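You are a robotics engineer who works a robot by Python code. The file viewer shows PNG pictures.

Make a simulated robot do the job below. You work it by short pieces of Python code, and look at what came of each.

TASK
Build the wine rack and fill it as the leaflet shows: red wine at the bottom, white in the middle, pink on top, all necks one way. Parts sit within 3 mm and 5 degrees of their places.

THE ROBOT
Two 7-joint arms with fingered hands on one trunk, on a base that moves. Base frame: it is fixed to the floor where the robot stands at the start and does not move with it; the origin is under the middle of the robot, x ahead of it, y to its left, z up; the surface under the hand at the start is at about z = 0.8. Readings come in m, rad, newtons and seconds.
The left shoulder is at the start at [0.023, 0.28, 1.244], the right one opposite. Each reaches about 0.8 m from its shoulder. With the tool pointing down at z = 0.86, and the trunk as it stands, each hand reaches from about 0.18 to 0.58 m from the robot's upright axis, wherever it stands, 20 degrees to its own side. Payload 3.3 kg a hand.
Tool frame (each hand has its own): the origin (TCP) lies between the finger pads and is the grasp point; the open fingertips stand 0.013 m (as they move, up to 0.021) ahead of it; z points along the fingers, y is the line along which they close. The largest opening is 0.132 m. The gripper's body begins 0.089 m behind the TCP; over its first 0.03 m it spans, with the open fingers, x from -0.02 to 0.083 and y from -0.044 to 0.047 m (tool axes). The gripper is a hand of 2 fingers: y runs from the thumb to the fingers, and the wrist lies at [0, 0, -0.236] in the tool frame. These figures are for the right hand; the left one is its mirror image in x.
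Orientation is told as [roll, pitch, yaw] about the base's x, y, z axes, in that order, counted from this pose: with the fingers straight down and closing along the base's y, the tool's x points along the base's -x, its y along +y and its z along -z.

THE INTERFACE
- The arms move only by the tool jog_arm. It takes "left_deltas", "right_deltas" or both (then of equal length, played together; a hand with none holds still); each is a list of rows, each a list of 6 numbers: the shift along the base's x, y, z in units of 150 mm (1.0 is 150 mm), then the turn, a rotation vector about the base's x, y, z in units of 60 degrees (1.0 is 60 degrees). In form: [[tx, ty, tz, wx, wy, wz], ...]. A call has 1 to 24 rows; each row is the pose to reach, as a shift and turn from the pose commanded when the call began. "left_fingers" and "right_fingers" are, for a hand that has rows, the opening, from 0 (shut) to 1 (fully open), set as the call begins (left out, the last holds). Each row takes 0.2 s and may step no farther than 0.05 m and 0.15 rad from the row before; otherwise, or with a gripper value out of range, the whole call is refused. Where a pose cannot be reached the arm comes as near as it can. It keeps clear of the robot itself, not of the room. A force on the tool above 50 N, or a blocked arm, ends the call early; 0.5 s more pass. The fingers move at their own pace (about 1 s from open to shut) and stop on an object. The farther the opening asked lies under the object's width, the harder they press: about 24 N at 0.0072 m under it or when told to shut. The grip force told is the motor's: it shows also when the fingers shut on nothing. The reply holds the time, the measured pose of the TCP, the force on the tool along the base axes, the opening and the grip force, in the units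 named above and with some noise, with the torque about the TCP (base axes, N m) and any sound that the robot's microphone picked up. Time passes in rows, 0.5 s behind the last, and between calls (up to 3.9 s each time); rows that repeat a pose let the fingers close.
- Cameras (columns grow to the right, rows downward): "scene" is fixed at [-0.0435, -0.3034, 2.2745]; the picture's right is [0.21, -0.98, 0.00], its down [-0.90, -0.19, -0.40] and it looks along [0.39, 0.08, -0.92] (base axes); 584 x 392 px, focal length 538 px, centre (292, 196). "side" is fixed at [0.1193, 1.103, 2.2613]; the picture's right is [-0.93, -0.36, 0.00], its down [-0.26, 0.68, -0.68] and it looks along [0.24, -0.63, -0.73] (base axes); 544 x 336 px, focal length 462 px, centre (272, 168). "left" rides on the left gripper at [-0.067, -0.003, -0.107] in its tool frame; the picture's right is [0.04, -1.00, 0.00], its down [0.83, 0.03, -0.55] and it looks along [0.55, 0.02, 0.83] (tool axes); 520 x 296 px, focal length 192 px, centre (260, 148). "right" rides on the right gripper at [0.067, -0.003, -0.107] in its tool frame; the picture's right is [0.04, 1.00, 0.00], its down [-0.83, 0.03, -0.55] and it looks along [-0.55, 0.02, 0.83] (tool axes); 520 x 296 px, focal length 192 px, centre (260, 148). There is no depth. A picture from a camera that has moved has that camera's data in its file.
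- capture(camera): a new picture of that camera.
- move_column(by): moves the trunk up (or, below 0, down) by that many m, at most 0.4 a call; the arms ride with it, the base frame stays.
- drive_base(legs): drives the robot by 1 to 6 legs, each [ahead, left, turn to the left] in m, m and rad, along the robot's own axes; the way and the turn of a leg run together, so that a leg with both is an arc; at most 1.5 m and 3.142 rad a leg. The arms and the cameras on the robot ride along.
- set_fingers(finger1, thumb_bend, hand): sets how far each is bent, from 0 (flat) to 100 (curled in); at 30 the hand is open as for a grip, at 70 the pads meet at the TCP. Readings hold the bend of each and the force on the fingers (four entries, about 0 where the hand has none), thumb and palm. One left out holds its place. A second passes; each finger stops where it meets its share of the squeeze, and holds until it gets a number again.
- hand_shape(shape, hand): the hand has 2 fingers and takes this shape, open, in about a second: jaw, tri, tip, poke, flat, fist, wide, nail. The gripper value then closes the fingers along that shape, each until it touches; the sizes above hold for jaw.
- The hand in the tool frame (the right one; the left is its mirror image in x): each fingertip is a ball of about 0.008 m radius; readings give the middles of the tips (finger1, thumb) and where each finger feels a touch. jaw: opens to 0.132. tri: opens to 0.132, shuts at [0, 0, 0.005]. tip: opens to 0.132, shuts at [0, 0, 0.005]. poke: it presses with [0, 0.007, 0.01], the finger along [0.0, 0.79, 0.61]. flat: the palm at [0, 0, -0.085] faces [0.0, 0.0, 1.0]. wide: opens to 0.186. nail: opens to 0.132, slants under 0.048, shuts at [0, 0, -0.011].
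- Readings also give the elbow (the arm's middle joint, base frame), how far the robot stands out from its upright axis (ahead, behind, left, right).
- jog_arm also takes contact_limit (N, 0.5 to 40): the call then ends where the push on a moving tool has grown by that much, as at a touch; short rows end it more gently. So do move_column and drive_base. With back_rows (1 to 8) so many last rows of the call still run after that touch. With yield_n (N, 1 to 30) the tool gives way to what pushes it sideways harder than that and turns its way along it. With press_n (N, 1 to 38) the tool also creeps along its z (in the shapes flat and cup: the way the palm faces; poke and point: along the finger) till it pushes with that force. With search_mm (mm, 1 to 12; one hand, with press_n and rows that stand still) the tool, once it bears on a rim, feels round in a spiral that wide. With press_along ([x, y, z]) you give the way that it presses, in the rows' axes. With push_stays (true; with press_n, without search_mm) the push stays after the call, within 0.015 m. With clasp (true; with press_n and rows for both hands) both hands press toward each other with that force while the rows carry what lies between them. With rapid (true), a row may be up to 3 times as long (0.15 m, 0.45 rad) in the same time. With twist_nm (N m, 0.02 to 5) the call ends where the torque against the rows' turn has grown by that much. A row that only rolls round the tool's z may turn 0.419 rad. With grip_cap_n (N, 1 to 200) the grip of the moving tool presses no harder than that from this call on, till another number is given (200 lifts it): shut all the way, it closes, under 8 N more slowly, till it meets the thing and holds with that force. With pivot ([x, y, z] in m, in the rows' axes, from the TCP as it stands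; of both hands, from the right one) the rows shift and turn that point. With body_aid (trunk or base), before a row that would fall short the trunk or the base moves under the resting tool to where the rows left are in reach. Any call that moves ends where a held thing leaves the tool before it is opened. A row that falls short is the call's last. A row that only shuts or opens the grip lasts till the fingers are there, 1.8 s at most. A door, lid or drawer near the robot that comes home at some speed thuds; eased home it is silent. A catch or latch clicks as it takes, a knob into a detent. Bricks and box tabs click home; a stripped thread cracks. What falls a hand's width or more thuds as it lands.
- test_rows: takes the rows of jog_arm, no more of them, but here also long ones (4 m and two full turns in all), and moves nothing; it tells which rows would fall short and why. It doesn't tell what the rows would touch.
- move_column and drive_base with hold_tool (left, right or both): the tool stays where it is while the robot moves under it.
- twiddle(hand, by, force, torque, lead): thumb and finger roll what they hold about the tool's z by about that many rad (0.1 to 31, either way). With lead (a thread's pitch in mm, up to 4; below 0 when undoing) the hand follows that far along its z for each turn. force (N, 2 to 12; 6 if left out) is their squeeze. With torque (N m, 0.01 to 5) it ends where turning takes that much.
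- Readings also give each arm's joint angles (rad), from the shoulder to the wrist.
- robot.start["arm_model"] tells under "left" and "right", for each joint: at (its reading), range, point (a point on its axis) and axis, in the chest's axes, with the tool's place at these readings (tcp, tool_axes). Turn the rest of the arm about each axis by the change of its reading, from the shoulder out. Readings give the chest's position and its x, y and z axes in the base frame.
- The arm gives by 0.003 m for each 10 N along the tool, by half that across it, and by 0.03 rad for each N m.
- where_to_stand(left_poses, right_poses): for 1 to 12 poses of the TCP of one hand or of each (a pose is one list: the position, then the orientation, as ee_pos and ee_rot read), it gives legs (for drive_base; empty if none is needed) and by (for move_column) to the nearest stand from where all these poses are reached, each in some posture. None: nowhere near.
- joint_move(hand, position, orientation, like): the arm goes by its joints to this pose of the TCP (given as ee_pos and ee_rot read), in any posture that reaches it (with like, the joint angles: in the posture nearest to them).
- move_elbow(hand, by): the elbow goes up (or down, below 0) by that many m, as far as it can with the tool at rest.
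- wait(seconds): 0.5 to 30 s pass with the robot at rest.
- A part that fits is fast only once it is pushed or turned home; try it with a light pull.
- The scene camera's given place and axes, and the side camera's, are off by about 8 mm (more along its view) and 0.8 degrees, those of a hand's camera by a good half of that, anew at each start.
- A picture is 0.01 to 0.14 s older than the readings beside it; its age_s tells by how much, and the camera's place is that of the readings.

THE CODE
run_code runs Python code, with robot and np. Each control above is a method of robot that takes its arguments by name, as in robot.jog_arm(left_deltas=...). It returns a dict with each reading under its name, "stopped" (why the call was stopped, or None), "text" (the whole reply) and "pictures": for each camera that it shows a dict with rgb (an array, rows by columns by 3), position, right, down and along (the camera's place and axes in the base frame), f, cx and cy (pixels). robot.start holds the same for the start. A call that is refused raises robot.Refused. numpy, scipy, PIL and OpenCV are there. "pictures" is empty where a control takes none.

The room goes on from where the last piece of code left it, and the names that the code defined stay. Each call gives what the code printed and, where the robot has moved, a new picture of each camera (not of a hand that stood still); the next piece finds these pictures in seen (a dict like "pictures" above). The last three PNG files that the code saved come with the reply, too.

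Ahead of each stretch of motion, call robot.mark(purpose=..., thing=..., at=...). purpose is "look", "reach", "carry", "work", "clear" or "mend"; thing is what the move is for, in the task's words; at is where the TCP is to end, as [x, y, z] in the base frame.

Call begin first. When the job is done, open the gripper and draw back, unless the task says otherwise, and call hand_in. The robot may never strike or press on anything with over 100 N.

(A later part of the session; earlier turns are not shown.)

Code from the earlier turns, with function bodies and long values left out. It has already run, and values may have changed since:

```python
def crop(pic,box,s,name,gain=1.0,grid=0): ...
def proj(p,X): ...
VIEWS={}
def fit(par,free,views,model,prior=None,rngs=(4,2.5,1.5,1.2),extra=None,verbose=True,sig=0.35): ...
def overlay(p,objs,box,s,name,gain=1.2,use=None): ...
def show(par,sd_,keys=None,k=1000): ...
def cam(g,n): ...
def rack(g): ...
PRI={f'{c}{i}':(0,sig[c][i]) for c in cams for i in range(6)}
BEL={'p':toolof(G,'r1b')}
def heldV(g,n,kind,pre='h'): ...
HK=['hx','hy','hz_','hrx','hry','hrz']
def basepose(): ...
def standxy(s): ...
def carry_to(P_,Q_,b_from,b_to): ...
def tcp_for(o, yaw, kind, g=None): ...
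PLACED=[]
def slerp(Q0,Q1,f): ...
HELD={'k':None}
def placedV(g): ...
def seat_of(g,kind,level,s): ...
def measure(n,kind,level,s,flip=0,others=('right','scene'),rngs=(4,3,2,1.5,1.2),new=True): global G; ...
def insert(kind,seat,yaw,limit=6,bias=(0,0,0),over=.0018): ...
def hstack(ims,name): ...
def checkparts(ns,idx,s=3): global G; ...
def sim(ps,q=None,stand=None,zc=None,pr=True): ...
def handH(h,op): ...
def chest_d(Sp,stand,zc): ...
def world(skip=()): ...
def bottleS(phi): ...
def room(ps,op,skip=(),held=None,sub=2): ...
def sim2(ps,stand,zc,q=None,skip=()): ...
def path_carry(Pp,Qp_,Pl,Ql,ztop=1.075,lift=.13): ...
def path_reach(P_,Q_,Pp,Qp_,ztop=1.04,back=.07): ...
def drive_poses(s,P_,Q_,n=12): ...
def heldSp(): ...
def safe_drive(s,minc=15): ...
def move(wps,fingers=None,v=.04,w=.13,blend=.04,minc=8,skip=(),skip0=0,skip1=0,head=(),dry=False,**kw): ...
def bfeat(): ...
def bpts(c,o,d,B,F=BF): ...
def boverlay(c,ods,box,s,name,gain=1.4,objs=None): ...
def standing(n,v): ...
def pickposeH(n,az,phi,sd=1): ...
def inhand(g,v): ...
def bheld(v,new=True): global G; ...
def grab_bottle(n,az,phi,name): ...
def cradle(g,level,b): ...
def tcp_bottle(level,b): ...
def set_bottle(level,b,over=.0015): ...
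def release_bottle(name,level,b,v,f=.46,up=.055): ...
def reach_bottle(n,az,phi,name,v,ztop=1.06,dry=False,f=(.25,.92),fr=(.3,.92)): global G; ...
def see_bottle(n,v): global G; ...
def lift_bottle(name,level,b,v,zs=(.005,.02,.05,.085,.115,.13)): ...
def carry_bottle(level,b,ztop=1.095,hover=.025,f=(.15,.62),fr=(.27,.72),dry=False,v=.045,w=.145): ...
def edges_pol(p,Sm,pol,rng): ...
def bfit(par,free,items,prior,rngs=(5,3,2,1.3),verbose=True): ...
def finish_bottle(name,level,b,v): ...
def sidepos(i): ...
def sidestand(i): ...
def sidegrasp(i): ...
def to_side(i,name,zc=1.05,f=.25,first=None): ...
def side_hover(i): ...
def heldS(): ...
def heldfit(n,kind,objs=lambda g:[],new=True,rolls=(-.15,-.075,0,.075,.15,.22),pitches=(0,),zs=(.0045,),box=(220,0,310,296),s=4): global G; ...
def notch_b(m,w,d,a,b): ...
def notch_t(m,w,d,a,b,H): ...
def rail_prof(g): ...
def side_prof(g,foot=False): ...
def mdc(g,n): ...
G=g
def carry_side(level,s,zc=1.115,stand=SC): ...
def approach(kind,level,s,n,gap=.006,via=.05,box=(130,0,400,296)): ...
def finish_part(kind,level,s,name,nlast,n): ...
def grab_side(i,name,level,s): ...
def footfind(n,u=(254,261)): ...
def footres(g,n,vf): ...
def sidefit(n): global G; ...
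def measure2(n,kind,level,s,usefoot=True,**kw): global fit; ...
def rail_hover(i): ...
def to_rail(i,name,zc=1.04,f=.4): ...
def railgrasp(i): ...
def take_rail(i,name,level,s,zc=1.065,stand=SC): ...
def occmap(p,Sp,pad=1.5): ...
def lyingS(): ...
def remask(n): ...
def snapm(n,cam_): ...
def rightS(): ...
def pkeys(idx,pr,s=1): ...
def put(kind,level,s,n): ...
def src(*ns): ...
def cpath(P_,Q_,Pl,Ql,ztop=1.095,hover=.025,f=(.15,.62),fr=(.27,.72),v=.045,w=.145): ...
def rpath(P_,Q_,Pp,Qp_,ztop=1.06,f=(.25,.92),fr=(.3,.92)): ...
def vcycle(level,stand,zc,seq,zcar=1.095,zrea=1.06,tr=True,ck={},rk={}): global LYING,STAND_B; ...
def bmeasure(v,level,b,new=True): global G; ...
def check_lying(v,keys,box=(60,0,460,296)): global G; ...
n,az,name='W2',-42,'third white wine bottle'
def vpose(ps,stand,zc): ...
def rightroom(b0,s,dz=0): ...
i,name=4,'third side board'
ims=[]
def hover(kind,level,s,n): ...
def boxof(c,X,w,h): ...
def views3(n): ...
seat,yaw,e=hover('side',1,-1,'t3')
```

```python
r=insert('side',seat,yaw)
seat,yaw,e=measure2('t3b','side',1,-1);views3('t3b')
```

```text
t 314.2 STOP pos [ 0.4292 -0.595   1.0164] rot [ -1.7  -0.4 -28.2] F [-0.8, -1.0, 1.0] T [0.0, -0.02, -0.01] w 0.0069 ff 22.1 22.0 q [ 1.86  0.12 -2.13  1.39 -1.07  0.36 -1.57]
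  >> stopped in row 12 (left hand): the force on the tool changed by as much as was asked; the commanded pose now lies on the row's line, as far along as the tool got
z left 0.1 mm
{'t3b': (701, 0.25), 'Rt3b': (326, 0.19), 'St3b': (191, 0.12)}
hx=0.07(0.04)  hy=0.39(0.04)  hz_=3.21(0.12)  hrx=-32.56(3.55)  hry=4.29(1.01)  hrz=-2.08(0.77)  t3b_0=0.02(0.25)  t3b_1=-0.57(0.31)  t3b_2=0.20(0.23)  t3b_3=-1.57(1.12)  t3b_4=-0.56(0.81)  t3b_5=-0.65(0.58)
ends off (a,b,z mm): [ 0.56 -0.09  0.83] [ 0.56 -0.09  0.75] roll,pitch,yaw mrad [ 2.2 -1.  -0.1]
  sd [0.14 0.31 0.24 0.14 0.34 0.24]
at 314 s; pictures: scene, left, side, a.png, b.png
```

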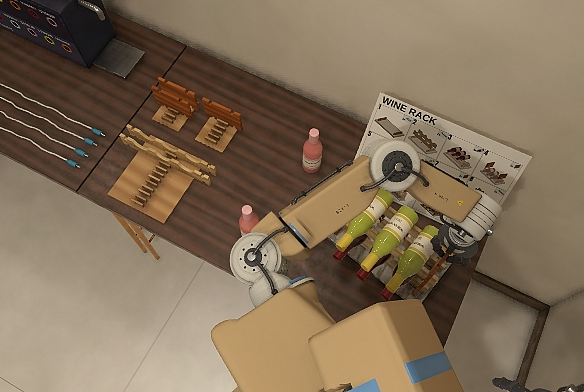

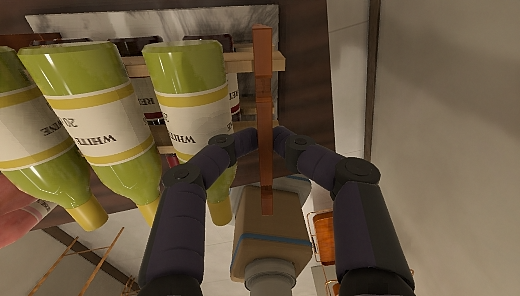

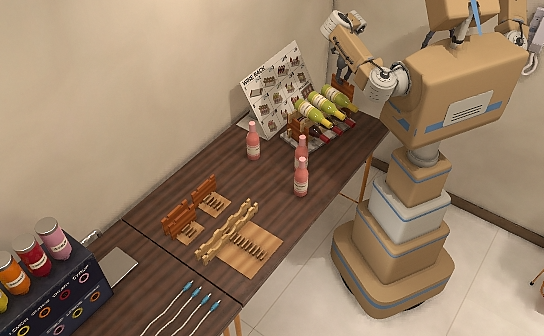

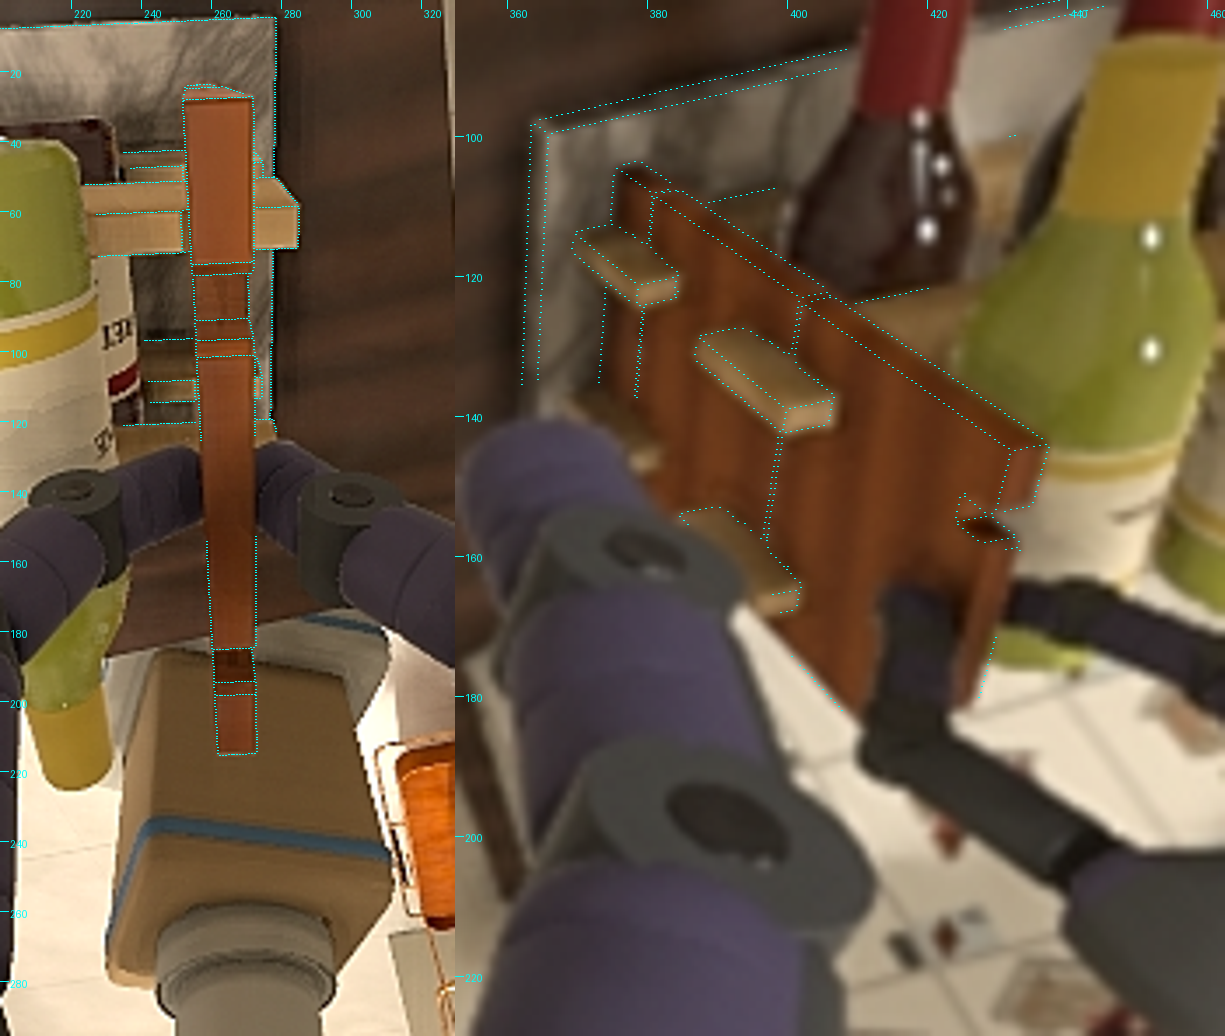

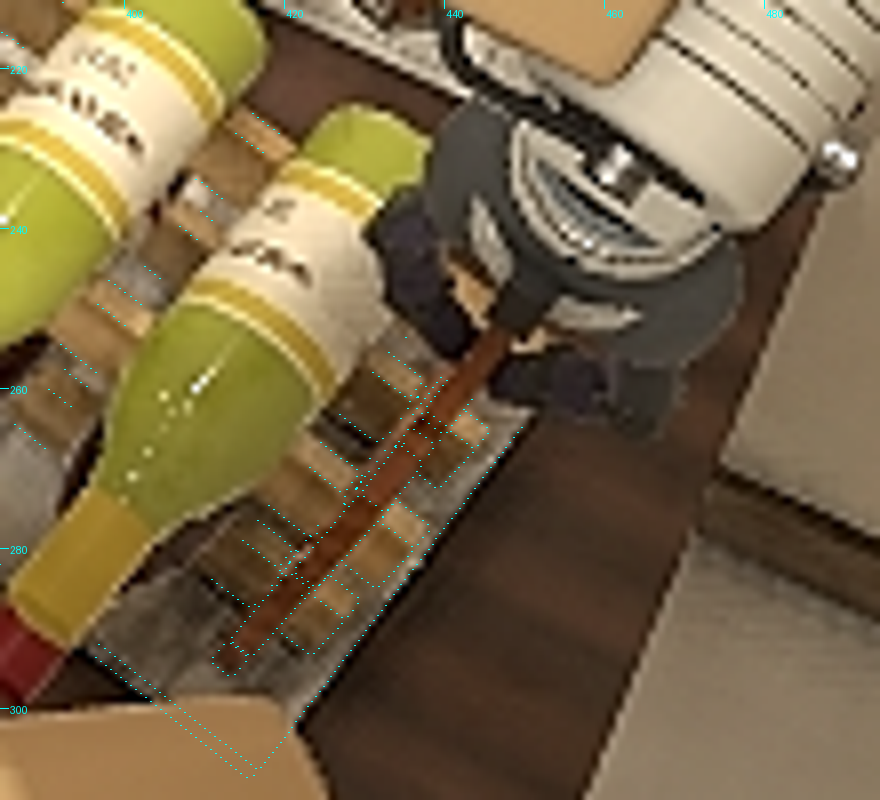

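```python
finish_part('side',1,-1,name,'t3b','t3c')
i=1;Pg,Qg=sidegrasp(i);Ph,Qh=carry_to(np.r_[Pg[:2],1.075],Qg,standxy(sidestand(i)),basepose());P_,Q_=BEL['p'];print(P_,Ph)
ps=move([(P_+(Ph-P_)*[.25,.25,1]+[0,0,.015],slerp(Q_,Qh,.3)),(Ph,Qh)],fingers=.125,v=.044,w=.145,dry=True);o=sim(ps)
print(room(drive_poses(sidestand(i),Ph,Qh),.02,sub=1))
```

```text
t 316.4  pos [ 0.4312 -0.594   1.0612] rot [ -1.9  -0.5 -28.3] F [-0.6, -0.3, -0.5] T [0.02, -0.02, -0.01] w 0.0186 ff 0.1 0.0 q [ 1.95  0.13 -2.09  1.41 -1.13  0.43 -1.57]
{'t3c': (648, 0.2), 'St3c': (230, 0.11), 'Rt3c': (370, 0.24)}
('rail', 1, 1) off mm [ 0.12 -0.51  0.16] turn mrad [-4.5 -0.3 -3.4]
('rail', 1, -1) off mm [-0.16 -0.88  0.37] turn mrad [-5.4 -0.8 -1.3]
('side', 1, -1) off mm [ 0.65 -0.64 -0.85] turn mrad [3.6 4.1 4.3]
[ 0.4309 -0.5942  1.0619] [ 0.6618 -0.2859  1.075 ]
rows 14 room [ 28  33  49  71  78  77  76  73  74  82  98 109 107  98]
every row is in reach
left fingertips at the last pose, as now bent (base frame): [[0.645, -0.283, 1.067], [0.679, -0.292, 1.072]]
[[ 1.943  0.175 -2.065  1.418 -1.164  0.41  -1.535  0.     0.302  0.35   1.42 ]
 [ 1.986  0.351 -2.037  1.567 -1.21   0.353 -1.293  0.     0.256  0.347  1.428]
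 [ 2.032  0.521 -2.056  1.679 -1.236  0.313 -1.081  0.     0.23   0.345  1.433]
 [ 2.058  0.702 -2.09   1.741 -1.267  0.257 -0.927  0.     0.199  0.337  1.426]
 [ 2.088  0.861 -2.134  1.735 -1.302  0.215 -0.815  0.     0.164  0.313  1.416]
 [ 2.121  0.991 -2.186  1.664 -1.333  0.185 -0.735  0.     0.133  0.299  1.406]
 [ 2.143  1.074 -2.231  1.546 -1.353  0.17  -0.686  0.     0.113  0.279  1.398]]
[ 74  70  81 110 148 179 172 172 172 170 168 168]
at 316 s; pictures: scene, left, side, b.png
```

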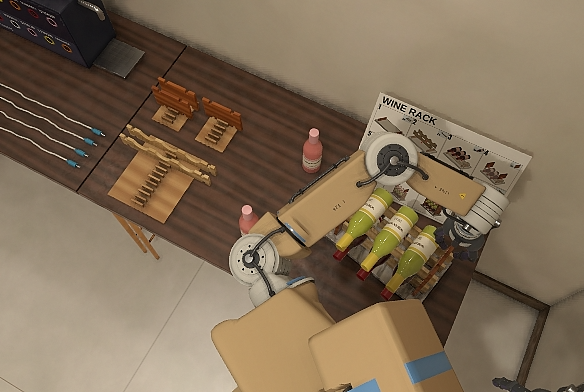

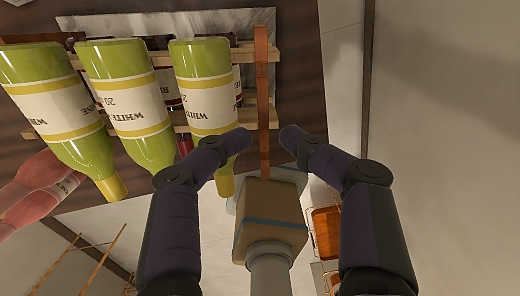

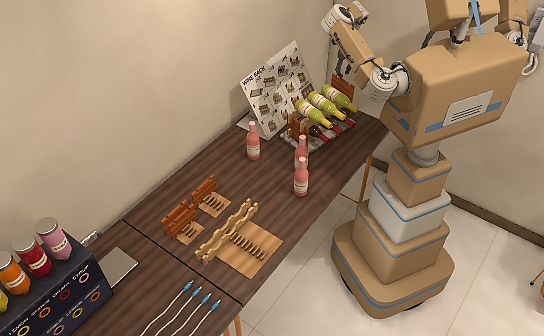

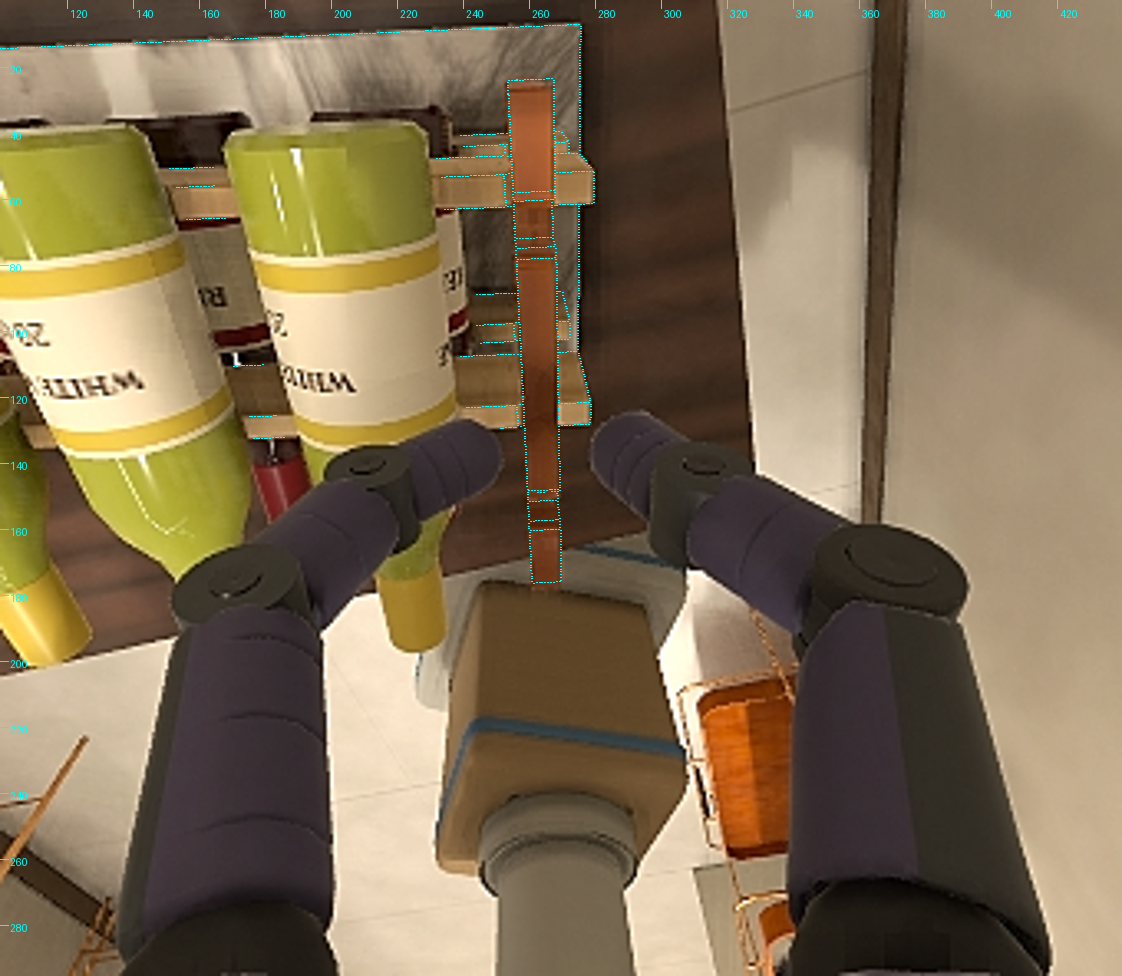

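```python
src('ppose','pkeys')
k=len(PLACED)-1;print(PLACED[k],{kk:round(v*1000,2) for kk,v in G.items() if kk.startswith(f'p{k}_')})
overlay(*checkparts.md(G,'t3c')[:2],(240,10,290,100),11,'a.png',1.6);overlay(*checkparts.md(G,'t3c')[:2],(240,100,290,190),11,'b.png',1.6);None
```

```text
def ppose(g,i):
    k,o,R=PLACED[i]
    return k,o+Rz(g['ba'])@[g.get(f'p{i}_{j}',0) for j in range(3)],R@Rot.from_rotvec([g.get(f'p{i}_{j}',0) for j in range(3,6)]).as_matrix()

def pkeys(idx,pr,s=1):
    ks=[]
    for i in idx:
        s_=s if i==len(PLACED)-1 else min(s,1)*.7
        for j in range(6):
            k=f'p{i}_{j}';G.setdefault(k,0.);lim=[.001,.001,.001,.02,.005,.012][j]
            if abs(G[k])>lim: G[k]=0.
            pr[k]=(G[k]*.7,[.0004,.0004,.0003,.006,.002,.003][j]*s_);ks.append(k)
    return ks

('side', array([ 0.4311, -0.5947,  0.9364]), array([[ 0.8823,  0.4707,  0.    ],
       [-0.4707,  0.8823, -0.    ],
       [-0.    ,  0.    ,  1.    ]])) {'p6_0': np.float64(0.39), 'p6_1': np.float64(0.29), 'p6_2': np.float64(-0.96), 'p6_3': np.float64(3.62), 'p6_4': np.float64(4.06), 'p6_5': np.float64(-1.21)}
at 316 s; pictures: a.png, b.png
```

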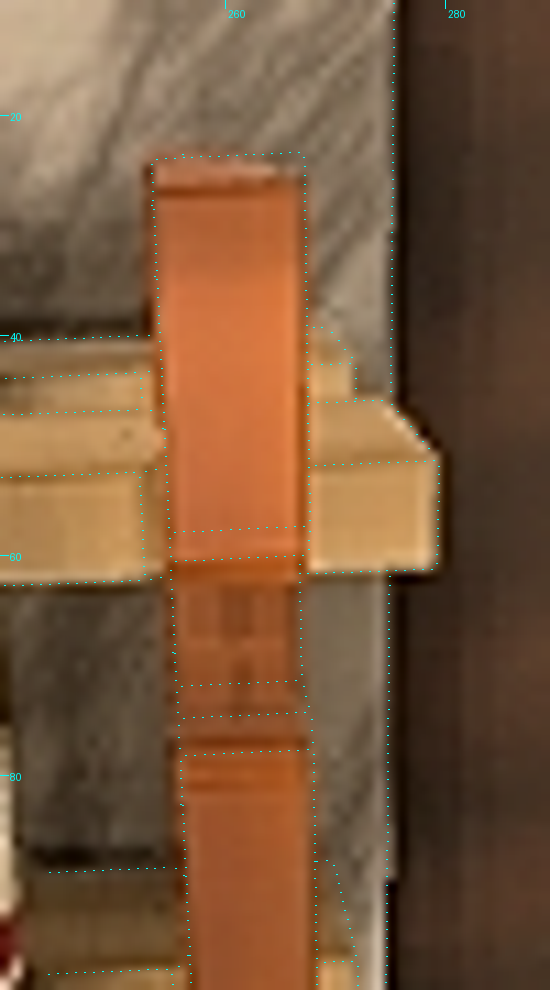

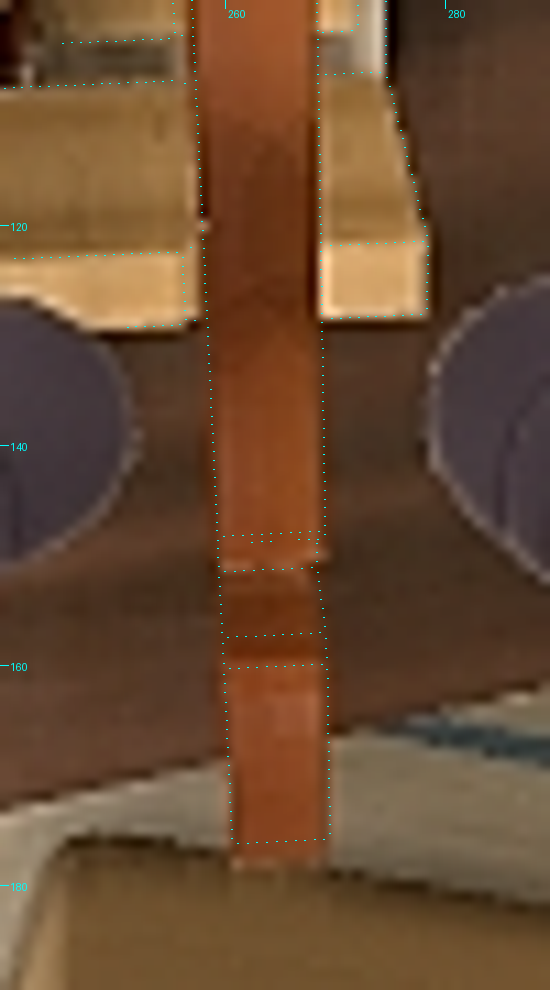

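```python
def refit_part(k,ns,starts=((0,0),(-.001,0),(-.0015,.001),(0,.001)),ax=0):
    global G
    md=lambda g,v:(cam(g,v),rack(g)+placedV(g),None);res_=[]
    for da,dz in starts:
        g=dict(G);ks=[f'{n}_{i}' for n in ns for i in range(6)];pr=dict(PRI);pk=[f'p{k}_{j}' for j in range(6)]
        for j,kk in enumerate(pk): g[kk]=0.;pr[kk]=(0,[.001,.001,.001,.015,.005,.008][j])
        g[pk[ax]]=da;g[pk[2]]=dz
        g,sd_=fit(g,ks+pk,ns,md,pr,rngs=(1.5,1.2,1.0));show(g,sd_,pk);res_.append(g)
    return res_,md
res_,md=refit_part(k,['t3c','St3c','Rt3c'])
ims=[overlay(*md(g,'t3c')[:2],(246,15,280,185),6,'a.png',1.6).copy() for g in res_];hstack(ims,'a.png');None
```

```text
{'t3c': (634, 0.18), 'St3c': (216, 0.11), 'Rt3c': (362, 0.21)}
p6_0=-0.70(0.27)  p6_1=0.18(0.34)  p6_2=0.60(0.24)  p6_3=3.72(4.09)  p6_4=1.12(2.89)  p6_5=-0.82(0.99)
{'t3c': (635, 0.18), 'St3c': (216, 0.11), 'Rt3c': (366, 0.23)}
p6_0=-0.77(0.27)  p6_1=0.15(0.34)  p6_2=0.54(0.24)  p6_3=3.53(4.08)  p6_4=1.49(2.86)  p6_5=-0.79(0.99)
{'t3c': (650, 0.2), 'St3c': (221, 0.12), 'Rt3c': (372, 0.24)}
p6_0=-1.50(0.20)  p6_1=-0.27(0.34)  p6_2=0.07(0.23)  p6_3=-1.92(4.06)  p6_4=4.69(2.25)  p6_5=-0.60(0.96)
{'t3c': (641, 0.18), 'St3c': (215, 0.11), 'Rt3c': (364, 0.23)}
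p6_0=-0.70(0.27)  p6_1=0.16(0.34)  p6_2=0.59(0.24)  p6_3=3.72(4.10)  p6_4=1.04(2.89)  p6_5=-1.00(0.98)
at 316 s; pictures: a.png
```

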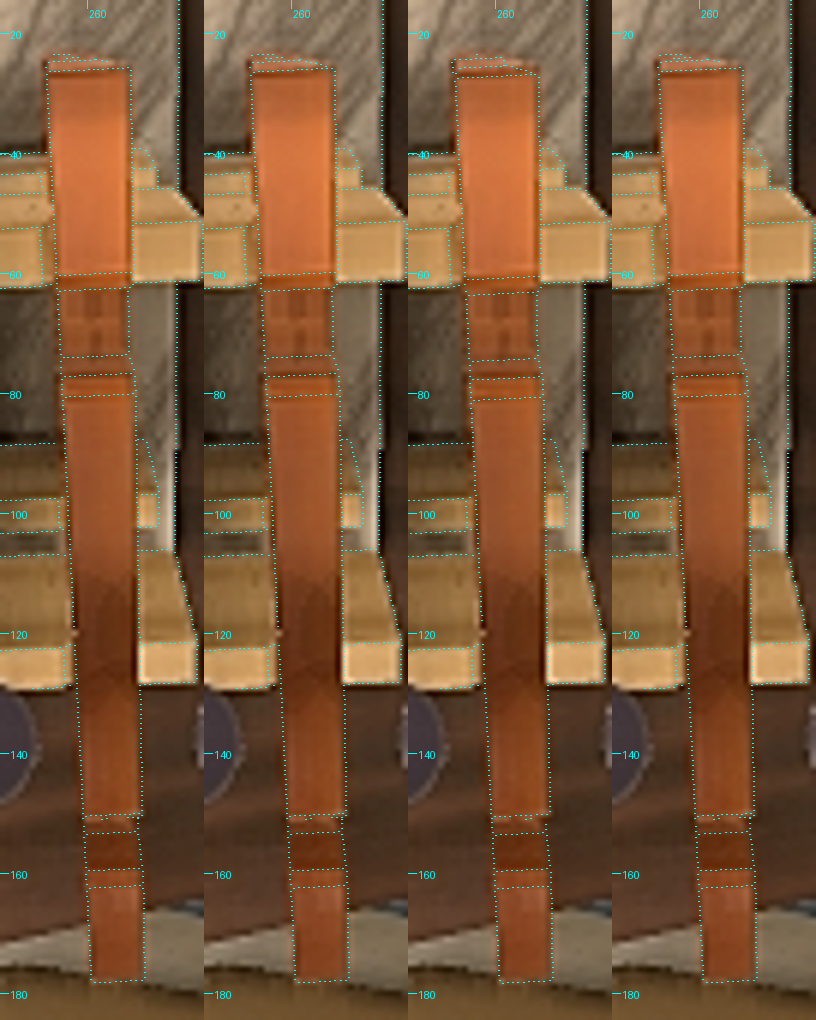

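```python
G.update(res_[1])
i,name=1,'fourth side board'
to_side(i,name,zc=1.06,first=[(P_+(Ph-P_)*[.25,.25,1]+[0,0,.01],slerp(Q_,Qh,.3)),(Ph-[0,0,.015],Qh)])
```

```text
rows 14 room [26 31 45 67 72 71 68 64 65 72 88 96 97 87]
t 320.4  pos [ 0.6613 -0.2876  1.0589] rot [-6.6  0.  74.8] F [0.4, -0.7, -0.6] T [0.0, -0.02, -0.01] w 0.0167 ff 0.0 0.1 q [ 2.08  1.11 -2.17  1.54 -1.36  0.13 -0.66]
drive room 53 259
t 324.3  pos [0.8086 0.2464 1.0603] rot [-6.7 -0.2 74.8] F [0.5, -0.1, 0.2] T [0.02, 0.0, 0.01] w 0.0167 ff 0.0 0.0 q [ 2.08  1.11 -2.17  1.54 -1.36  0.13 -0.66]
base off [0.0007 0.0063 0.0014]
rows 6 room [138 107  77  47  25  15]
t 326.5  pos [0.812  0.2508 0.9192] rot [-7.   0.2 74.4] F [1.4, -0.7, 0.4] T [0.05, 0.02, -0.03] w 0.0167 ff 0.1 0.0 q [ 1.66  1.07 -2.19  1.42 -0.96  0.02 -0.69]
{'s1a': (1509, 0.18)}
s1a_0=-0.53(0.08)  s1a_1=-0.25(0.07)  s1a_2=0.56(0.06)  s1a_3=-0.17(0.36)  s1a_4=-0.53(0.37)  s1a_5=1.34(0.22)
off [-0.0004  0.0031  0.0331] [-6.994   0.1205 74.4784]
at 327 s; pictures: scene, right, left, side, a.png
```

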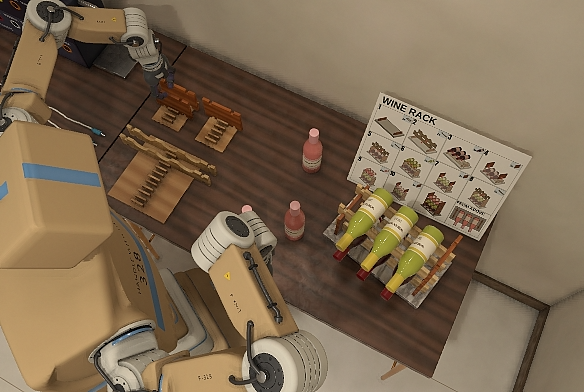

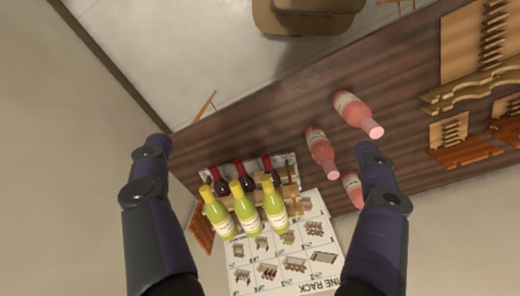

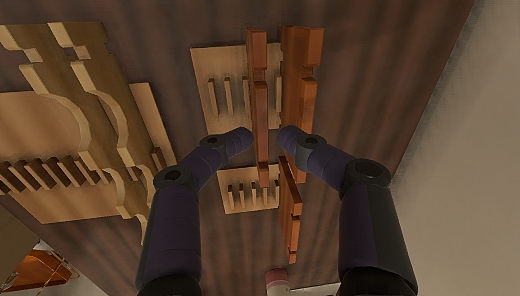

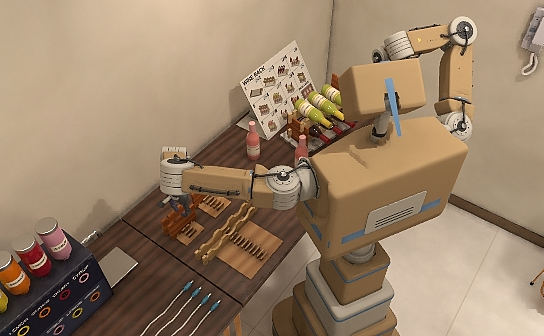

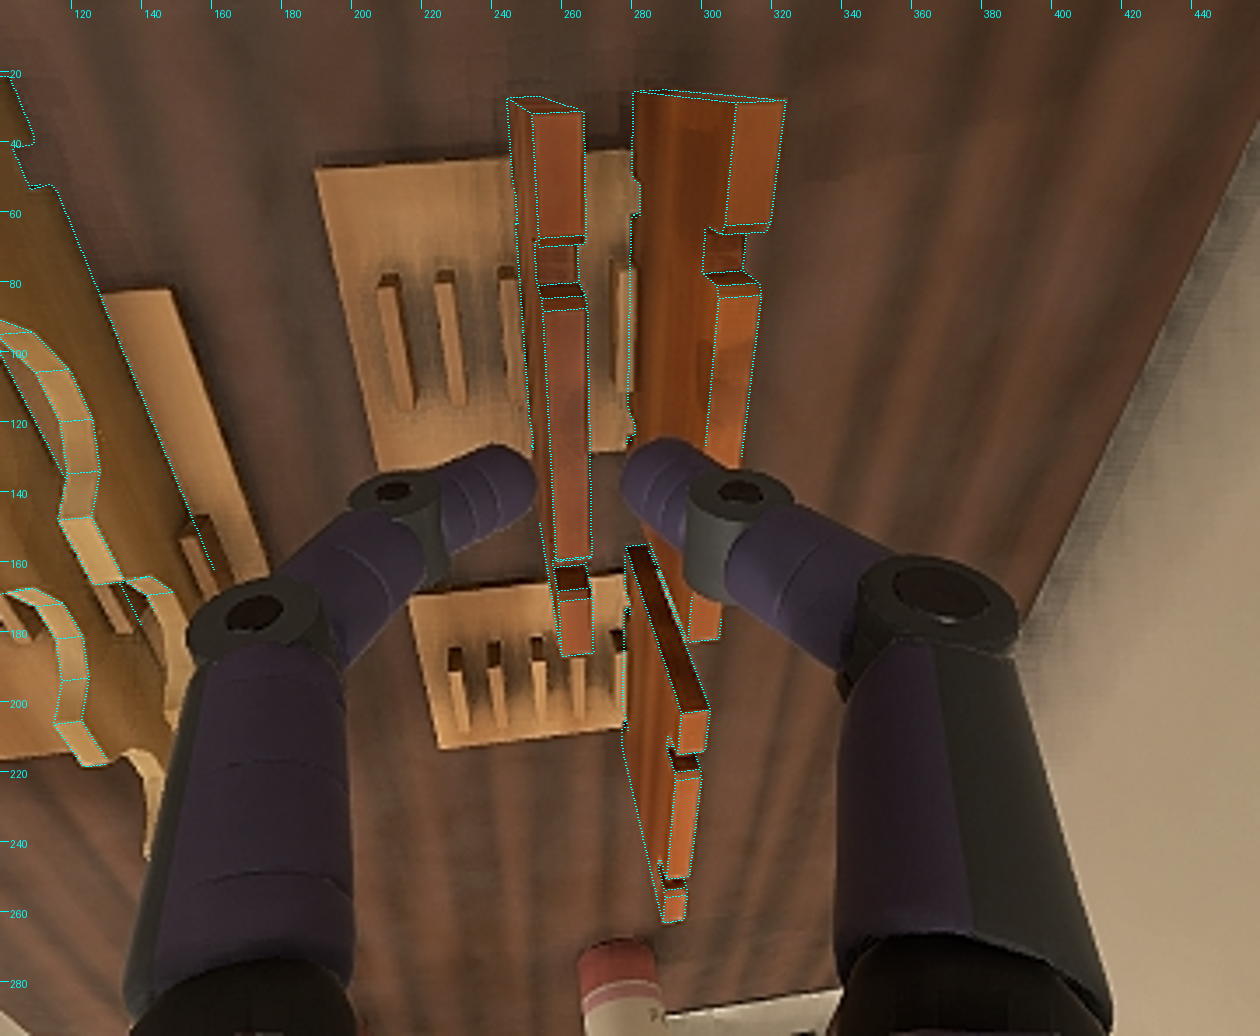

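```python
grab_side(i,name,1,1);sidefit('s1b')
SL=(.09,-.26,np.radians(-45))
seat,yaw=seat_of(G,'side',1,1);P1,Q1=tcp_for(seat,yaw,'side');Ph,Qh=carry_to(np.r_[P1[:2],1.115],Q1,standxy(SL),basepose());P_,Q_=BEL['p']
ps=move([(P_+(Ph-P_)*[.4,.4,.55],slerp(Q_,Qh,.3)),(Ph,Qh)],v=.04,w=.14,dry=True);o=sim(ps);print(room(drive_poses(SL,Ph,Qh),.009,held=heldSp(),sub=1))
overlay(cam(G,'s1b'),[heldV(G,'s1b','side')],(243,16,279,130),9,'b.png',1.8);None
```

```text
t 328.3  pos [0.8111 0.2463 0.8866] rot [-6.6  0.1 74.8] F [-0.5, 0.5, -0.1] T [0.0, 0.0, 0.01] w 0.0167 ff 0.0 0.1 q [ 1.55  1.01 -2.18  1.34 -0.87  0.03 -0.68]
t 329.6  pos [0.811  0.2467 0.8861] rot [-6.6  0.1 74.8] F [0.4, -0.1, 0.0] T [0.03, 0.03, 0.01] w 0.0062 ff 21.3 20.8 q [ 1.55  1.01 -2.18  1.34 -0.87  0.03 -0.68]
[[-0.0003, 0.0052, 0.0044], [-0.0004, -0.0043, 0.0024]]
t 331.3  pos [0.8097 0.245  0.9913] rot [-6.8  0.1 74.8] F [-0.8, -0.1, -0.6] T [0.0, -0.01, 0.02] w 0.0061 ff 21.2 21.1 q [ 1.84  1.12 -2.11  1.51 -1.2   0.04 -0.67]
61.0 [-0.2  0.4  5.5 11.1 24.7  3.1]
61.0 [-0.2  0.4  5.5 11.  24.7  3.1]
61.0 [-0.2  0.4  5.5 11.1 24.8  3.1]
{'s1b': (271, 0.22)}
foot 23.499999999999957
hx=-0.87(0.05)  hy=0.38(0.07)  hz_=4.09(0.10)  hrx=15.61(6.34)  hry=5.09(1.02)  hrz=2.61(0.67)
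rows 15 room [ 30  40  55  71  84  93 100 106 111 117 122 128 134 139 143]
every row is in reach
left fingertips at the last pose, as now bent (base frame): [[0.715, 0.088, 1.111], [0.706, 0.071, 1.111]]
[[ 1.775  1.111 -1.977  1.501 -1.276  0.013 -0.738  0.     0.19   0.459  1.344]
 [ 1.921  1.027 -2.067  1.573 -1.311  0.095 -0.862  0.     0.155  0.447  1.371]
 [ 2.028  0.928 -2.138  1.604 -1.314  0.19  -1.014  0.     0.152  0.439  1.396]
 [ 2.059  0.85  -2.157  1.599 -1.311  0.253 -1.215  0.     0.155  0.429  1.409]
 [ 2.084  0.768 -2.174  1.58  -1.305  0.317 -1.424  0.     0.161  0.42   1.421]
 [ 2.105  0.679 -2.19   1.55  -1.299  0.383 -1.639  0.     0.167  0.411  1.433]
 [ 2.125  0.583 -2.21   1.508 -1.292  0.454 -1.861  0.     0.175  0.403  1.444]
 [ 2.136  0.528 -2.223  1.481 -1.287  0.494 -1.986  0.     0.179  0.399  1.45 ]]
[145 154 146 111  80  56  48  58  55  62  75  56]
at 331 s; pictures: scene, left, side, a.png, b.png
```

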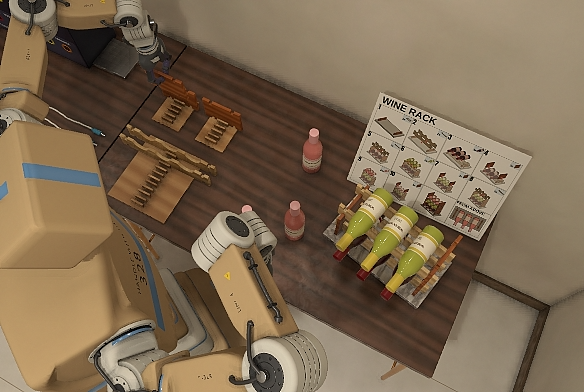

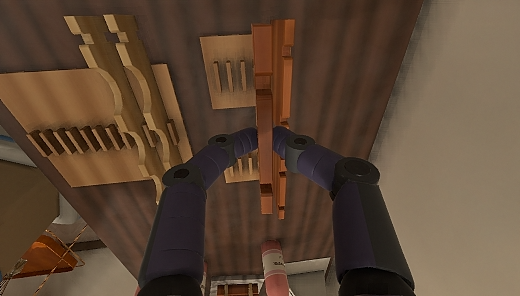

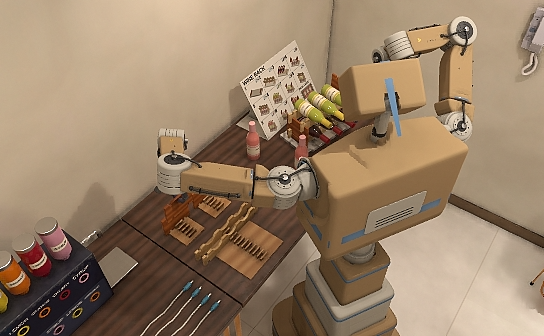

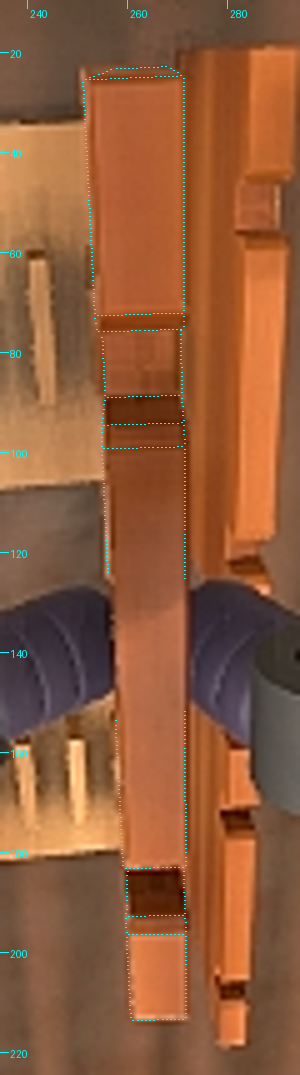

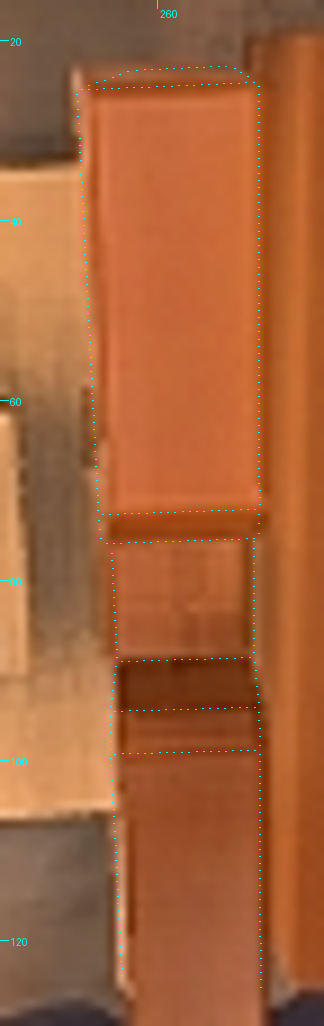

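```python
G.update(hx=-.001,hy=.0005,hz_=.0037,hrx=-.033,hry=.004,hrz=0.)
carry_side(1,1,zc=1.115,stand=SL)
seat,yaw,e=hover('side',1,1,'t4')
```

```text
rows 15 room [ 32  41  56  71  84  93  99 105 111 117 122 128 134 140 143]
t 334.8  pos [0.7098 0.0781 1.1153] rot [ -2.1  -0.3 -27.6] F [-0.6, -0.2, 0.1] T [0.05, 0.01, -0.03] w 0.0061 ff 21.1 21.1 q [ 2.14  0.59 -2.2   1.52 -1.27  0.48 -1.99]
drive room 48 261
t 337.4  pos [ 0.5593 -0.3583  1.1164] rot [ -1.8  -0.1 -27.8] F [0.5, 0.2, -0.1] T [0.03, -0.02, 0.03] w 0.0061 ff 21.2 21.1 q [ 2.15  0.6  -2.2   1.52 -1.27  0.48 -1.99]
base off [ 0.0012 -0.0038  0.0084]
rows 4 room [47 31 15  7]
t 339.4  pos [ 0.5596 -0.3543  1.0448] rot [ -1.9  -0.2 -27.8] F [-0.6, -0.1, -1.5] T [0.03, -0.03, 0.03] w 0.0061 ff 21.1 21.1 q [ 1.98  0.62 -2.2   1.55 -1.16  0.35 -1.95]
{'t4a': (615, 0.18), 'Rt4a': (249, 0.24), 'St4a': (388, 0.12)}
hx=-1.02(0.03)  hy=0.55(0.04)  hz_=3.73(0.09)  hrx=-43.74(3.14)  hry=2.08(0.92)  hrz=0.60(0.62)  t4a_0=-0.26(0.30)  t4a_1=0.84(0.34)  t4a_2=-1.37(0.28)  t4a_3=-3.49(1.09)  t4a_4=1.74(0.90)  t4a_5=1.67(0.68)
ends off (a,b,z mm): [ 1.56  3.53 28.96] [ 1.56  3.07 29.18] roll,pitch,yaw mrad [9.7 2.8 6. ]
  sd [0.15 0.29 0.31 0.15 0.3  0.32]
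at 339 s; pictures: scene, right, left, side, a.png, b.png
```

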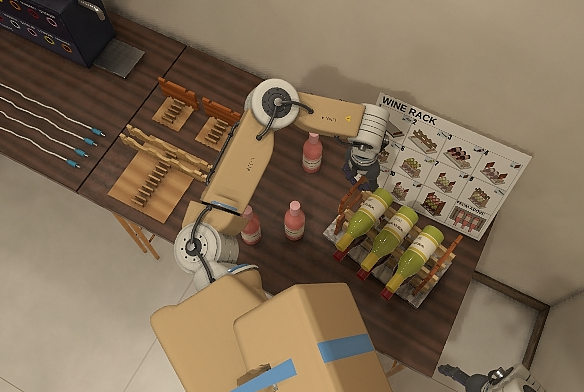

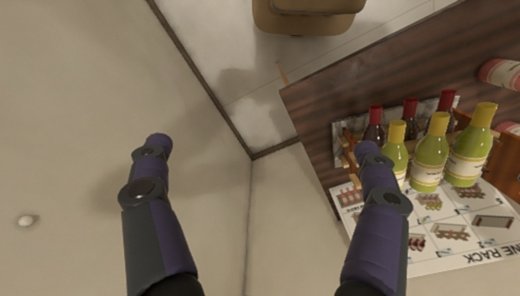

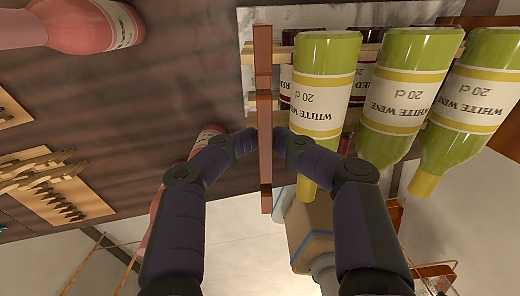

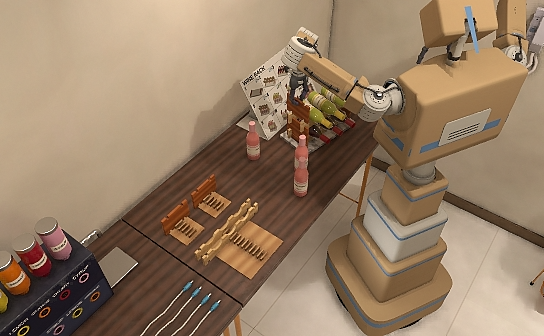

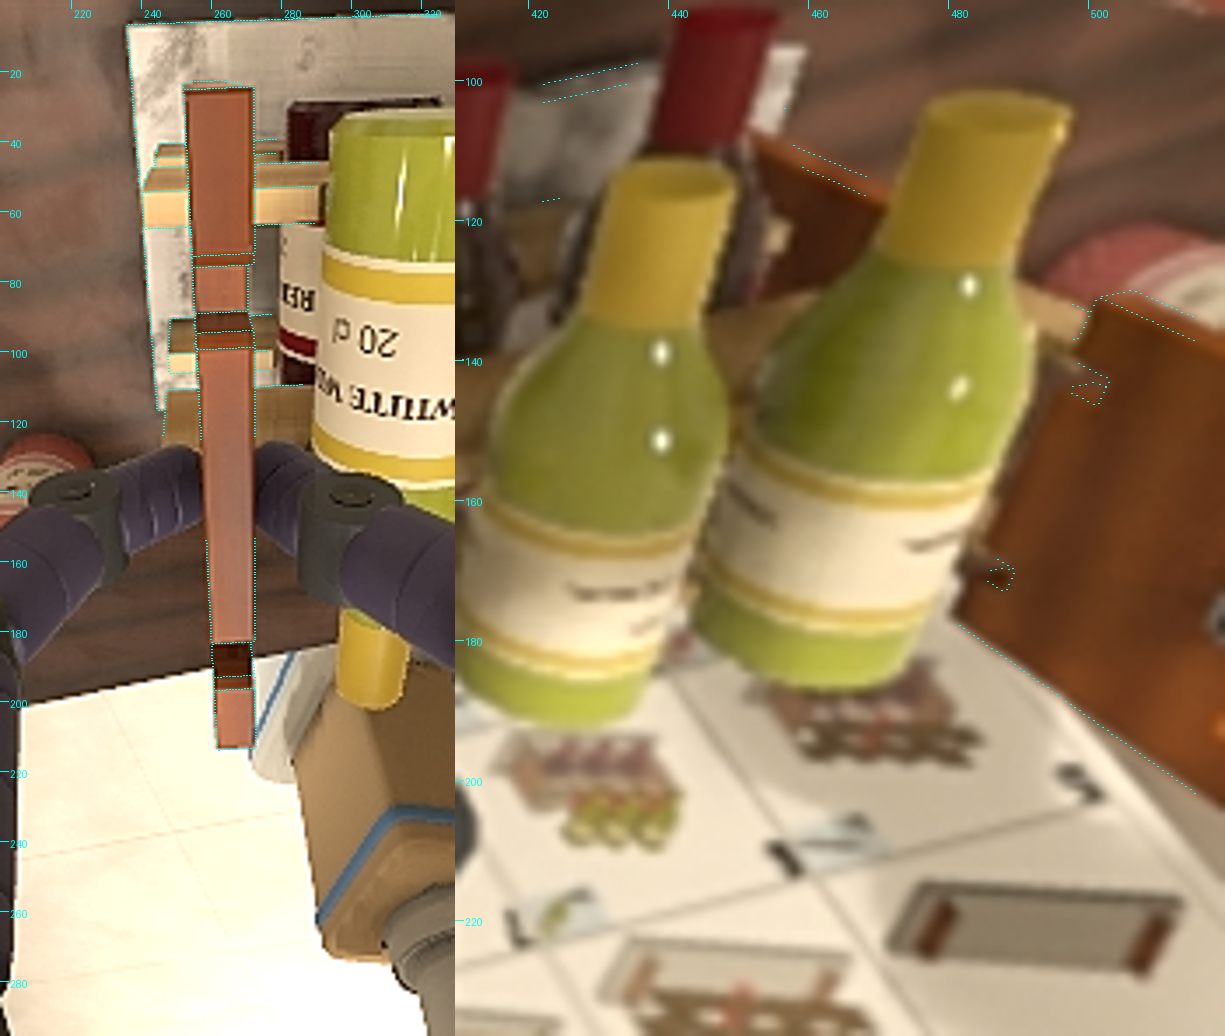

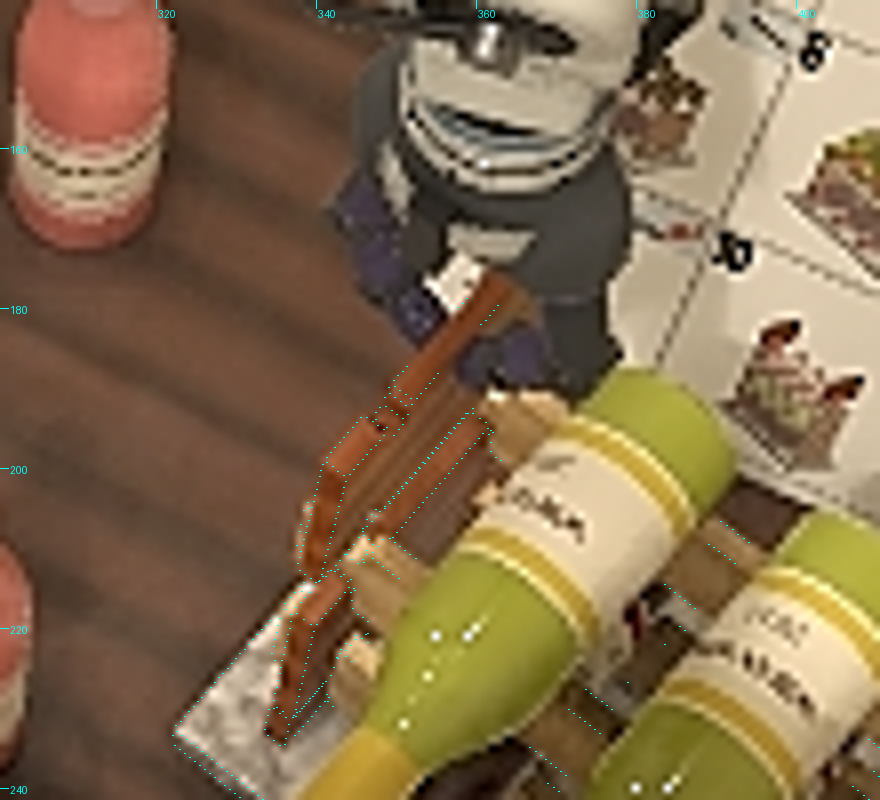

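```python
r=insert('side',seat,yaw)
seat,yaw,e=measure2('t4b','side',1,1);views3('t4b')
```

```text
t 342.6 STOP pos [ 0.558  -0.3569  1.0185] rot [ -2.3  -0.5 -28.4] F [1.4, -0.2, 1.1] T [0.03, 0.0, -0.01] w 0.0063 ff 21.9 21.6 q [ 1.89  0.63 -2.16  1.54 -1.14  0.27 -1.96]
  >> stopped in row 12 (left hand): the force on the tool changed by as much as was asked; the commanded pose now lies on the row's line, as far along as the tool got
z left 1.6 mm
{'t4b': (512, 0.2), 'Rt4b': (261, 0.27), 'St4b': (352, 0.13)}
hx=-1.10(0.04)  hy=0.78(0.05)  hz_=3.59(0.09)  hrx=-56.08(4.75)  hry=2.63(1.01)  hrz=-1.26(0.64)  t4b_0=0.05(0.32)  t4b_1=-0.20(0.34)  t4b_2=-0.78(0.32)  t4b_3=-1.34(1.21)  t4b_4=-0.35(1.11)  t4b_5=-0.74(0.87)
ends off (a,b,z mm): [0.28 1.13 1.12] [0.28 1.19 1.01] roll,pitch,yaw mrad [15.9 -1.4 -0.8]
  sd [0.17 0.41 0.33 0.17 0.43 0.35]
at 343 s; pictures: scene, left, side, a.png, b.png
```

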